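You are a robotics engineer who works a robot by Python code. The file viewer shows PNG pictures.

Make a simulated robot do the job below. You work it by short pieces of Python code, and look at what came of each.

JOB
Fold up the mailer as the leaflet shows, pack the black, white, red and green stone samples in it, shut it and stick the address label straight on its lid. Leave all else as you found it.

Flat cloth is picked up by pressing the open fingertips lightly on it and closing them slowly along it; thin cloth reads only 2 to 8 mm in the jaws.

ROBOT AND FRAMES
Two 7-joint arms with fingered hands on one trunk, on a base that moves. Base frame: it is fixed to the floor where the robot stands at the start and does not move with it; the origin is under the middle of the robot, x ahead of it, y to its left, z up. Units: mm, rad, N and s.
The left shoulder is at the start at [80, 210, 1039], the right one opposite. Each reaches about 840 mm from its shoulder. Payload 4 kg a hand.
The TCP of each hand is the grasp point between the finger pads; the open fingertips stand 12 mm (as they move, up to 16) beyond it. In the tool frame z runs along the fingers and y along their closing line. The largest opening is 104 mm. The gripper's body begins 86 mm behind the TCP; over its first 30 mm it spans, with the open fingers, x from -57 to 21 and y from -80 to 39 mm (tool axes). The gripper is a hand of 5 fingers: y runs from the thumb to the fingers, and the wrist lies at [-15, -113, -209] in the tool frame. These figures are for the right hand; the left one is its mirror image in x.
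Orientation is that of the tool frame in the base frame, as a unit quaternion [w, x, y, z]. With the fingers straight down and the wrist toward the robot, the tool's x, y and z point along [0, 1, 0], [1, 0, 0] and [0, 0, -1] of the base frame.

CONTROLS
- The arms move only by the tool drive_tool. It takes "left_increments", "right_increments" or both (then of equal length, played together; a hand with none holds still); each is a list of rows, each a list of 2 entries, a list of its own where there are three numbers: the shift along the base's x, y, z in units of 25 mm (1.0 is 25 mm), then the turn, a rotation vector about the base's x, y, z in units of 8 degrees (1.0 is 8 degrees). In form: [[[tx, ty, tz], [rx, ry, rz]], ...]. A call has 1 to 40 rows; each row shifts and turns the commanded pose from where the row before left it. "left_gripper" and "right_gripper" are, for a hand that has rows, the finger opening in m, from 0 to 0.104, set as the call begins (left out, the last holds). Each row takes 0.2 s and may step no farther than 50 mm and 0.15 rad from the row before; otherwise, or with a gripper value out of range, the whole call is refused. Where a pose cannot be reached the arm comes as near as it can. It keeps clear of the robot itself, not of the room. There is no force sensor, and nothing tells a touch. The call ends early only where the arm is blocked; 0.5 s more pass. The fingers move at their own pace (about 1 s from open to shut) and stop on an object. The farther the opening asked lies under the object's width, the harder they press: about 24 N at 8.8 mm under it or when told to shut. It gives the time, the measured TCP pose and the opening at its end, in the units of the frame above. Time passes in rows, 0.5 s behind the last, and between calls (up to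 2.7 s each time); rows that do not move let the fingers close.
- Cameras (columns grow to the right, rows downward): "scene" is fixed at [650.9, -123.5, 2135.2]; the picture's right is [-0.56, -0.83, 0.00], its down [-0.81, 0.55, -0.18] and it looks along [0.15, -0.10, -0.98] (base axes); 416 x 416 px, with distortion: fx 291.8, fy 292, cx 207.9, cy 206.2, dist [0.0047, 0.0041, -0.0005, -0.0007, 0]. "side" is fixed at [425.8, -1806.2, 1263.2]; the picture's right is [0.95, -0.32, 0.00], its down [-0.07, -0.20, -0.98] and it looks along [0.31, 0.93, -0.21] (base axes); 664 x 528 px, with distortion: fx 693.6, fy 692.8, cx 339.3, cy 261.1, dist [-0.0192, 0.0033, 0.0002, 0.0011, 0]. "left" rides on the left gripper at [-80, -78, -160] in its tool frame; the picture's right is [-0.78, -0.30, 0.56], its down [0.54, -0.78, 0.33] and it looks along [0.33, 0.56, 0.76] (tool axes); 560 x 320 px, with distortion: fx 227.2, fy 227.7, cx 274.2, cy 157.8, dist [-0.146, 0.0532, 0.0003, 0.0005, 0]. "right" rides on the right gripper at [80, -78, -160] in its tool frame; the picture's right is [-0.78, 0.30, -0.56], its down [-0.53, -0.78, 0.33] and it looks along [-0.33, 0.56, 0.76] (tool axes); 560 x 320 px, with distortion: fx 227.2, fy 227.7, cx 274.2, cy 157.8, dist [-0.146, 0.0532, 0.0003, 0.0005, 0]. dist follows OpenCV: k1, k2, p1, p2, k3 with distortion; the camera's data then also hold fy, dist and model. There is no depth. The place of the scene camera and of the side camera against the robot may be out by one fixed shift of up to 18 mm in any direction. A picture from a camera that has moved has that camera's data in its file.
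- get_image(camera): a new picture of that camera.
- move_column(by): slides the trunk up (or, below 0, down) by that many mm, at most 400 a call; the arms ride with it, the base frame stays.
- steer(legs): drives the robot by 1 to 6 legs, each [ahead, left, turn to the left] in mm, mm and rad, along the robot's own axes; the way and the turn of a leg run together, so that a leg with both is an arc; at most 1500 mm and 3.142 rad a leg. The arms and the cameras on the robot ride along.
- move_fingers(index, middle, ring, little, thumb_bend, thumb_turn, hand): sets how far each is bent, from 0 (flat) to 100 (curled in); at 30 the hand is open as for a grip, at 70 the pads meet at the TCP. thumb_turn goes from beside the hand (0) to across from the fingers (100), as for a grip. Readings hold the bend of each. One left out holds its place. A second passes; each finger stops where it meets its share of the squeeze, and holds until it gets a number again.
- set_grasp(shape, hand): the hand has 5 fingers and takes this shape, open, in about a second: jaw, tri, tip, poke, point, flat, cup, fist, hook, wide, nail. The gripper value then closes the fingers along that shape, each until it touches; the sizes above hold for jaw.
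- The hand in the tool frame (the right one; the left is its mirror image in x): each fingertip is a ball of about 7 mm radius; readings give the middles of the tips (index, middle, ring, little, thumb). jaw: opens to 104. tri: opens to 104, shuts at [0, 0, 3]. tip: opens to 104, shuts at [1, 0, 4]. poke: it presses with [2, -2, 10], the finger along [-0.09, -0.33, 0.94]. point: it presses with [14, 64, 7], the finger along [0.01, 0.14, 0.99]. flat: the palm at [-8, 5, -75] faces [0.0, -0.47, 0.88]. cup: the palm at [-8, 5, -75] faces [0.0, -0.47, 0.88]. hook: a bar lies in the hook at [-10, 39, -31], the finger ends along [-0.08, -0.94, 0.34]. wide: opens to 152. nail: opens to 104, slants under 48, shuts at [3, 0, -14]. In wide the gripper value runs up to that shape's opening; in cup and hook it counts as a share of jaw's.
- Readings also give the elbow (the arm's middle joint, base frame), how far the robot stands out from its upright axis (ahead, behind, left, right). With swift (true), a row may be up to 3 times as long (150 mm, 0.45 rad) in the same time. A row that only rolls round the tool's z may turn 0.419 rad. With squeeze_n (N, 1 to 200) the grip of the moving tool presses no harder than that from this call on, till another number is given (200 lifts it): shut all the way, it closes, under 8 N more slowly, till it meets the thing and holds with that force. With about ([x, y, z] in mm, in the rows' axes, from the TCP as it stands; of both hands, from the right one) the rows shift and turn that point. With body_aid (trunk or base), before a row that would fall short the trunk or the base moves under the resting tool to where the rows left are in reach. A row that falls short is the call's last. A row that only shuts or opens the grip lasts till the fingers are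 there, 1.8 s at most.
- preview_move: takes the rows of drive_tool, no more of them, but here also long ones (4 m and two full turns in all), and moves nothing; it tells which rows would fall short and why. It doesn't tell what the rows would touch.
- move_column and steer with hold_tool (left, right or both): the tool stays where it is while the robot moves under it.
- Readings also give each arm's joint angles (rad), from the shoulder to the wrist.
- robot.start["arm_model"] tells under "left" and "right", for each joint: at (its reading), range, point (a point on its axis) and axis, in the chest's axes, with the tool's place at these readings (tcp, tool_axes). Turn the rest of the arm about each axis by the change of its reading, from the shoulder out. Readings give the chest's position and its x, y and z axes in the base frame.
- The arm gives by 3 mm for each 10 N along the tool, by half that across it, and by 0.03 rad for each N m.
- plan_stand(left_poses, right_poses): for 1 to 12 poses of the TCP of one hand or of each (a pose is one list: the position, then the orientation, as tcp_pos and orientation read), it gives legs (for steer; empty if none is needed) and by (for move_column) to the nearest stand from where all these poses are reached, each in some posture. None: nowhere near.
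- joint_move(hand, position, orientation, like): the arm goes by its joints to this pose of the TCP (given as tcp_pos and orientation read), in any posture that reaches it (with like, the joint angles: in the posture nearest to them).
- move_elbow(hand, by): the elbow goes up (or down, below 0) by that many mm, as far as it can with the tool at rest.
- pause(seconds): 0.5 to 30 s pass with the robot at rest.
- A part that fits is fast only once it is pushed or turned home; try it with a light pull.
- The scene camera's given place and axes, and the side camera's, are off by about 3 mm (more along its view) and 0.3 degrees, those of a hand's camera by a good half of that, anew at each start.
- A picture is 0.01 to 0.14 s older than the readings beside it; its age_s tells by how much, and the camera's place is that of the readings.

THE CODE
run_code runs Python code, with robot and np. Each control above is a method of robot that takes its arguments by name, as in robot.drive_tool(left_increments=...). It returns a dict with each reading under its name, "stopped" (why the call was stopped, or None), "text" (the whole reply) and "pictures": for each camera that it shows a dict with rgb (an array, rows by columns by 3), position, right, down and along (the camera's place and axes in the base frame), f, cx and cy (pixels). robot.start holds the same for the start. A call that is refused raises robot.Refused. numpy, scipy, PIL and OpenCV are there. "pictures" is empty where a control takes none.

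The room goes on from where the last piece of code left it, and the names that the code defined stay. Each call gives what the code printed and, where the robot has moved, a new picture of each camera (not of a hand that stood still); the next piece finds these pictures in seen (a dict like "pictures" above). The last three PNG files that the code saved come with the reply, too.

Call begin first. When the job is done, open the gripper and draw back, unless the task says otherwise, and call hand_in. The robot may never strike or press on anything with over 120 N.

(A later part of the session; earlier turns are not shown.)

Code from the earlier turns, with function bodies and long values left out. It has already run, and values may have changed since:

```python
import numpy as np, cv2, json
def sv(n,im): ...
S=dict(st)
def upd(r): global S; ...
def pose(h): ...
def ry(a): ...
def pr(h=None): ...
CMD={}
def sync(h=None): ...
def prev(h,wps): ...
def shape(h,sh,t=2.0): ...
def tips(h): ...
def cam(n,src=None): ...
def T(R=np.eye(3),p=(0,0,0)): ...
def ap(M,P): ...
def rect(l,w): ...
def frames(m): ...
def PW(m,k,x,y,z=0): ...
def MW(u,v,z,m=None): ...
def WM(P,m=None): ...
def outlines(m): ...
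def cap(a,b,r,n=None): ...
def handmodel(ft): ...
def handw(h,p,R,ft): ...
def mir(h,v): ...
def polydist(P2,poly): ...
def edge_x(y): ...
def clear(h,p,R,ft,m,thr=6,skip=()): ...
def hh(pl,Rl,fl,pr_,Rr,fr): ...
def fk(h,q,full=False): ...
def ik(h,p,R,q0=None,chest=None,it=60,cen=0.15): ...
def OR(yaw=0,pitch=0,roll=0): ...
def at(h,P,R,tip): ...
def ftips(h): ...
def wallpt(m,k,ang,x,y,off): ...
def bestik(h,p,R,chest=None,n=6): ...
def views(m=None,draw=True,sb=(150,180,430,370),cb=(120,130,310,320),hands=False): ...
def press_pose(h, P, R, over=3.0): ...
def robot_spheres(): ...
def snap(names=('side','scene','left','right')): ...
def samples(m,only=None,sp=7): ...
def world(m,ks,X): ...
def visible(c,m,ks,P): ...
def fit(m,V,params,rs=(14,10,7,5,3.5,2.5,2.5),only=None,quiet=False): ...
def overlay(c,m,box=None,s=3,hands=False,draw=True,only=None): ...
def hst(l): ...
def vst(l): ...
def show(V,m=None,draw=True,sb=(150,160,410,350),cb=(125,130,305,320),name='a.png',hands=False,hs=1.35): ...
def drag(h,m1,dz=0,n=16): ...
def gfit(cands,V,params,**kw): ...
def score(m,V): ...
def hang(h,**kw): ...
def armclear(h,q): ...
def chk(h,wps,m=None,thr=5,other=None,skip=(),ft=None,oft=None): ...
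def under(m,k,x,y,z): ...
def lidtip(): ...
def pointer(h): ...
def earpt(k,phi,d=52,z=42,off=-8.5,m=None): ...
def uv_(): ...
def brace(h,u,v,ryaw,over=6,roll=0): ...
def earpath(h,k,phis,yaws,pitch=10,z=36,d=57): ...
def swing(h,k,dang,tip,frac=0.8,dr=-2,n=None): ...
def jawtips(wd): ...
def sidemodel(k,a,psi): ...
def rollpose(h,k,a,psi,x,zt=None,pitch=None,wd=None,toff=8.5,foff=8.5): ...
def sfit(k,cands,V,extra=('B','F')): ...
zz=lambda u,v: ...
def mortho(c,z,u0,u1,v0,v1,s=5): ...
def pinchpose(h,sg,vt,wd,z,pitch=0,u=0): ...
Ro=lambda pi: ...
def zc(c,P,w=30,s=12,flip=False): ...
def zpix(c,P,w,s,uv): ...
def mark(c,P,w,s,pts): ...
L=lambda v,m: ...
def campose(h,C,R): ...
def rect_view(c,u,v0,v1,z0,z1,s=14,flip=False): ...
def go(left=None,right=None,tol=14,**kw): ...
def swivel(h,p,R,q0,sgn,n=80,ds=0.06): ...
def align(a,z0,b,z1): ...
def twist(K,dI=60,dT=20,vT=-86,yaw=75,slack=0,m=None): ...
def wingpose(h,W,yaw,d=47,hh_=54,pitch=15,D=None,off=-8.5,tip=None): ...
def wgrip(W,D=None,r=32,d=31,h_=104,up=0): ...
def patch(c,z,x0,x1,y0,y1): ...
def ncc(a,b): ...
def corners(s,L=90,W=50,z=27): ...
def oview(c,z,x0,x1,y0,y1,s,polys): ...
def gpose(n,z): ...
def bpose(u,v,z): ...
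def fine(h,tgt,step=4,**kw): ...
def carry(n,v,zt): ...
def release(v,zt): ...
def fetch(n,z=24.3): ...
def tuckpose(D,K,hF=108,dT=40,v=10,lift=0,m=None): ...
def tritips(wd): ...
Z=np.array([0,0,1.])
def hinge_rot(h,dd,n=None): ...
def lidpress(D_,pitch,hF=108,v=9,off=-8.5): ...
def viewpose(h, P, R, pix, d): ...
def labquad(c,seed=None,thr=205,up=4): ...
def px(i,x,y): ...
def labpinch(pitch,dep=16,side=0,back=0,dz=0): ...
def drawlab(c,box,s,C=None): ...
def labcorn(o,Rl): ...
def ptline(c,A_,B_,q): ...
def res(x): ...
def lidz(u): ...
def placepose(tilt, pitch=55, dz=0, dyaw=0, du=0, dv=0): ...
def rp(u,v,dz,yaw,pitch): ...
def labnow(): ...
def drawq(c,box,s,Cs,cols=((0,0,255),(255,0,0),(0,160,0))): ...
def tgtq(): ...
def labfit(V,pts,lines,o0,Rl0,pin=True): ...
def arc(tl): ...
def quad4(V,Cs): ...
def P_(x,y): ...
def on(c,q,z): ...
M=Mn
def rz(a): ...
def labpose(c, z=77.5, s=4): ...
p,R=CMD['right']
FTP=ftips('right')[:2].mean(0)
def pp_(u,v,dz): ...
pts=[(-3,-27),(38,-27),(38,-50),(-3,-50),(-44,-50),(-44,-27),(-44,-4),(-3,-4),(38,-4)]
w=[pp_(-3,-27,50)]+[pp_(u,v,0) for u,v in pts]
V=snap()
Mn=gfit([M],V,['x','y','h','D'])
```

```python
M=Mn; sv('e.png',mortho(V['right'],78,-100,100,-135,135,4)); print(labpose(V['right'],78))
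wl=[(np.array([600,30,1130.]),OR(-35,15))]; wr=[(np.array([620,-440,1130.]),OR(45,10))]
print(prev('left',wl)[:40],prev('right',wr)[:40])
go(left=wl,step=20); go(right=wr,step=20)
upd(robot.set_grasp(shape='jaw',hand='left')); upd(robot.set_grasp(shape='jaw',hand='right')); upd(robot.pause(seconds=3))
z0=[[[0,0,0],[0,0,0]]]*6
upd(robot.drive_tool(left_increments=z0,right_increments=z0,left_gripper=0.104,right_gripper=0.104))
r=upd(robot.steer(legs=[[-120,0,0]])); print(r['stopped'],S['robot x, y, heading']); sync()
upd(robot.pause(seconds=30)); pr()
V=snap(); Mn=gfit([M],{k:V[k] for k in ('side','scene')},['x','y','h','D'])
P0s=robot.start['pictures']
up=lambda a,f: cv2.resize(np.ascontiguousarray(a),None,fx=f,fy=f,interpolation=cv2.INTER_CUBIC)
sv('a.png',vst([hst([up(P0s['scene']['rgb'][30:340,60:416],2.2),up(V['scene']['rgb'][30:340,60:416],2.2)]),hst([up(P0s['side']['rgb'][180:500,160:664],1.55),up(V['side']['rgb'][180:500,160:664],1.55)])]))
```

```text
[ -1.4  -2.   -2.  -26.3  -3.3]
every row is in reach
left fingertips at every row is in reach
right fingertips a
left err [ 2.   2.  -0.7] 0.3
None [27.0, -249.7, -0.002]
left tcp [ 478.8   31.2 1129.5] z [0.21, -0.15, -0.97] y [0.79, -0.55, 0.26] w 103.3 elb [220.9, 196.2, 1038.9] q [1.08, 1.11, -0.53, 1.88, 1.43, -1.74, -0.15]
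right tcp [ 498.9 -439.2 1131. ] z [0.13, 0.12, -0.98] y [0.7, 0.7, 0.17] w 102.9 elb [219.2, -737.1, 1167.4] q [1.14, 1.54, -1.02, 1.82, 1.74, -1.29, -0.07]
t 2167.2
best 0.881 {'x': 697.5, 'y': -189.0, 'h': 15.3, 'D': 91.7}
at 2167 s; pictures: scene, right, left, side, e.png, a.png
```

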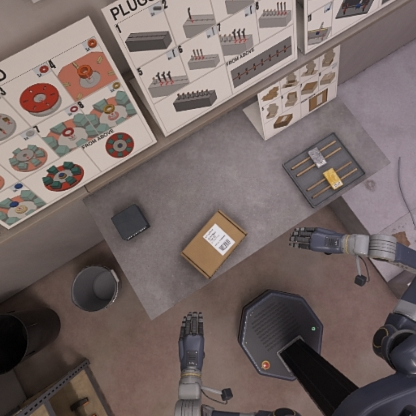

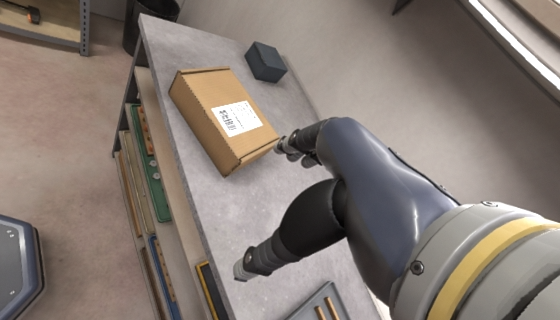

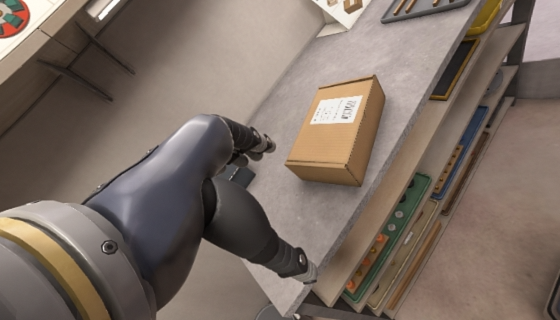

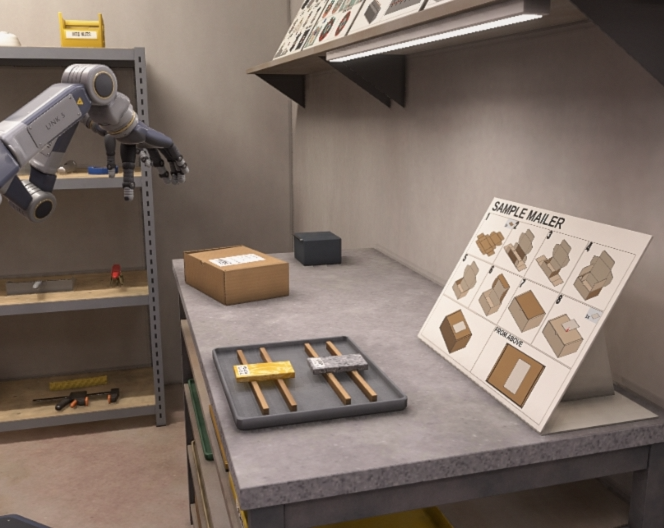

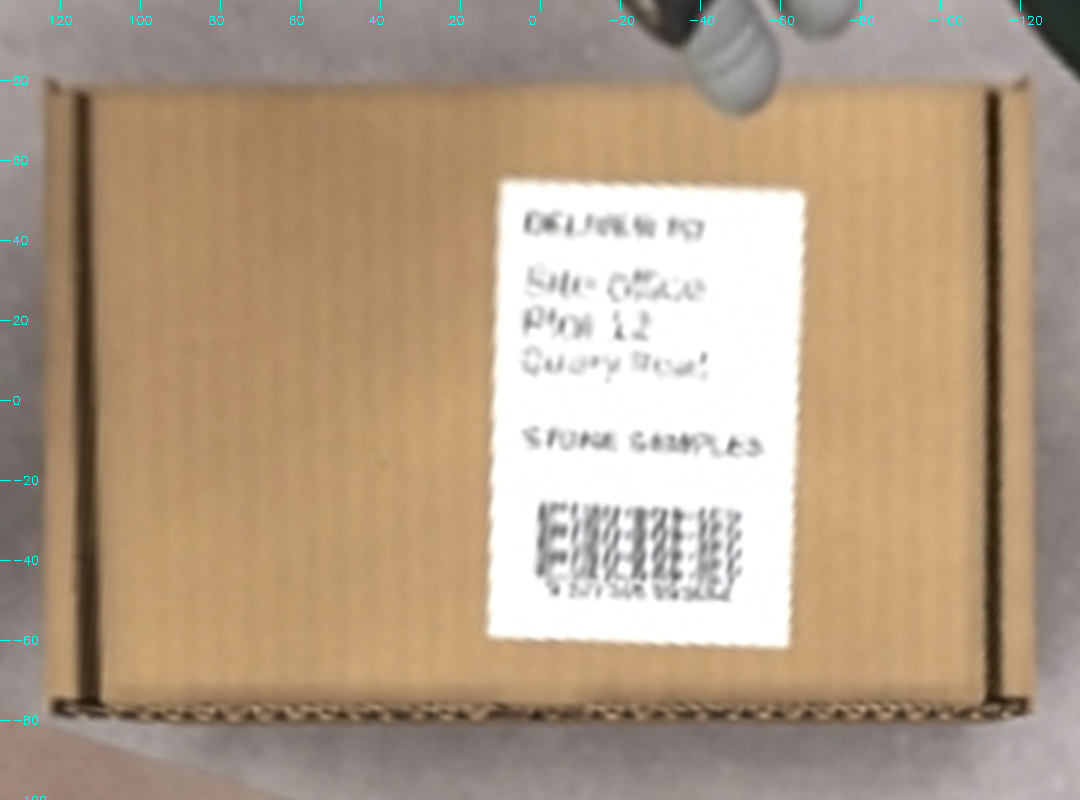

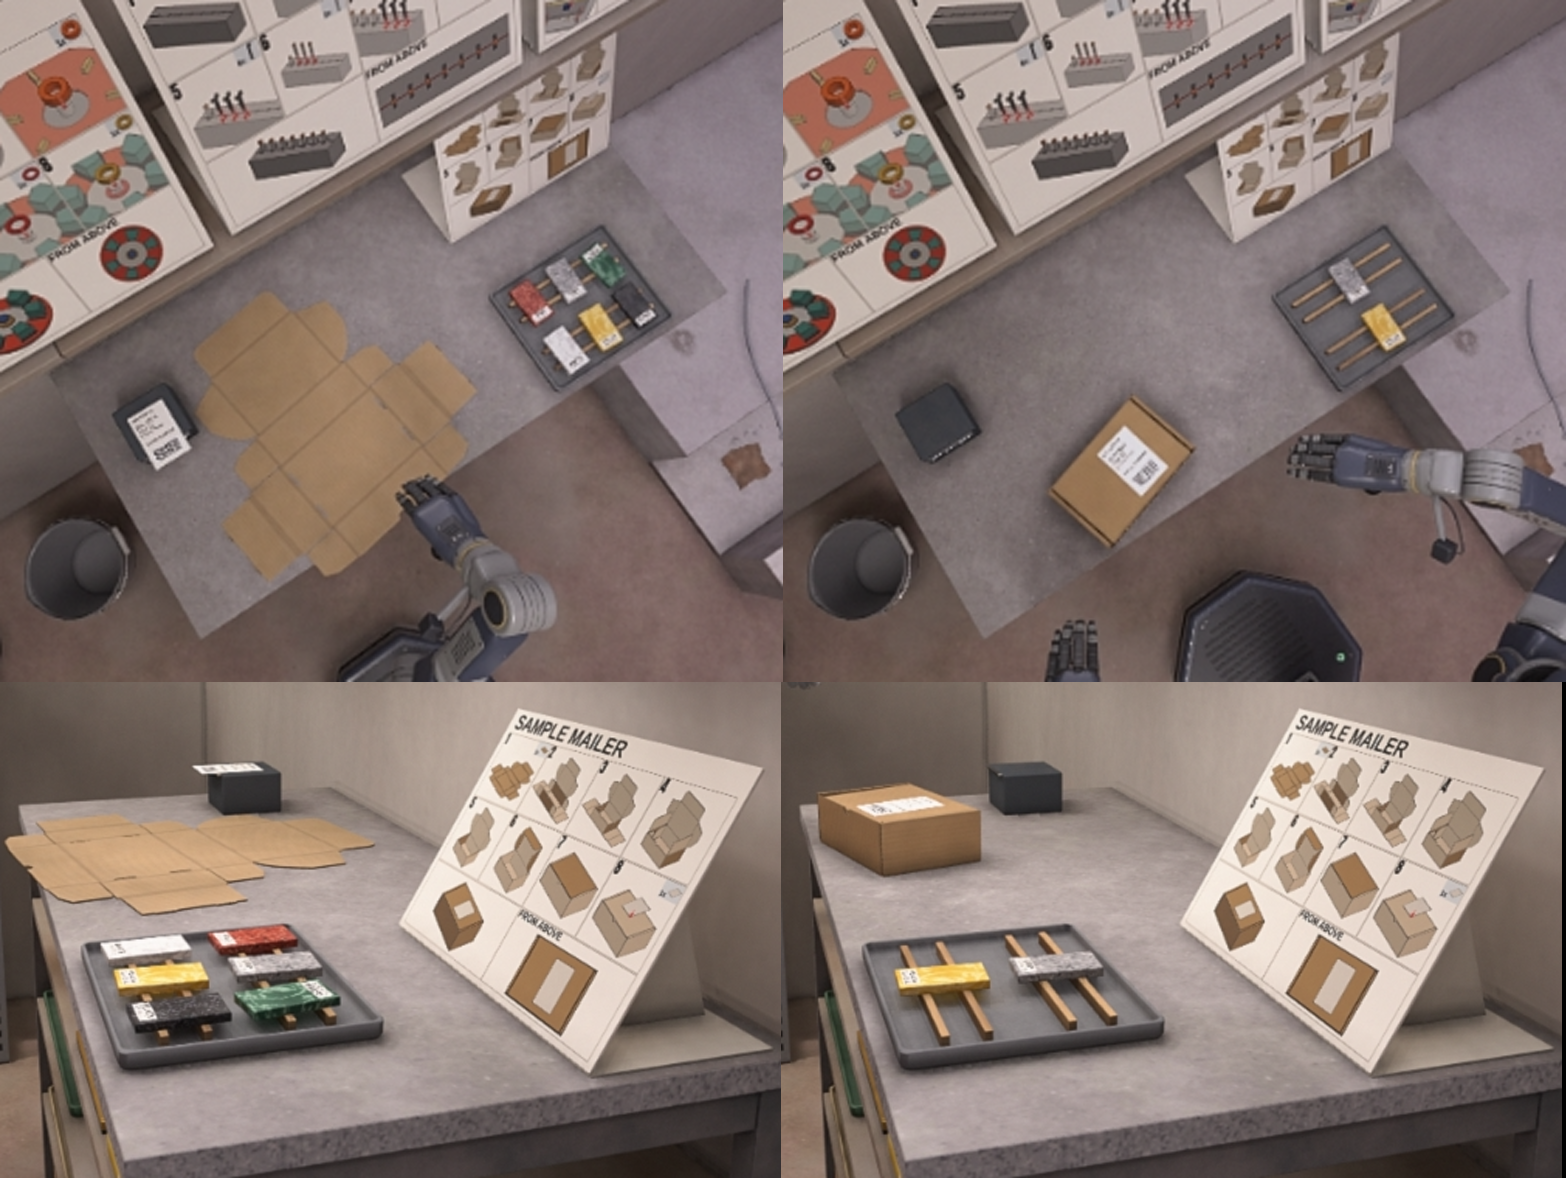

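Request:
hand_in()

```text
Handed in.
```

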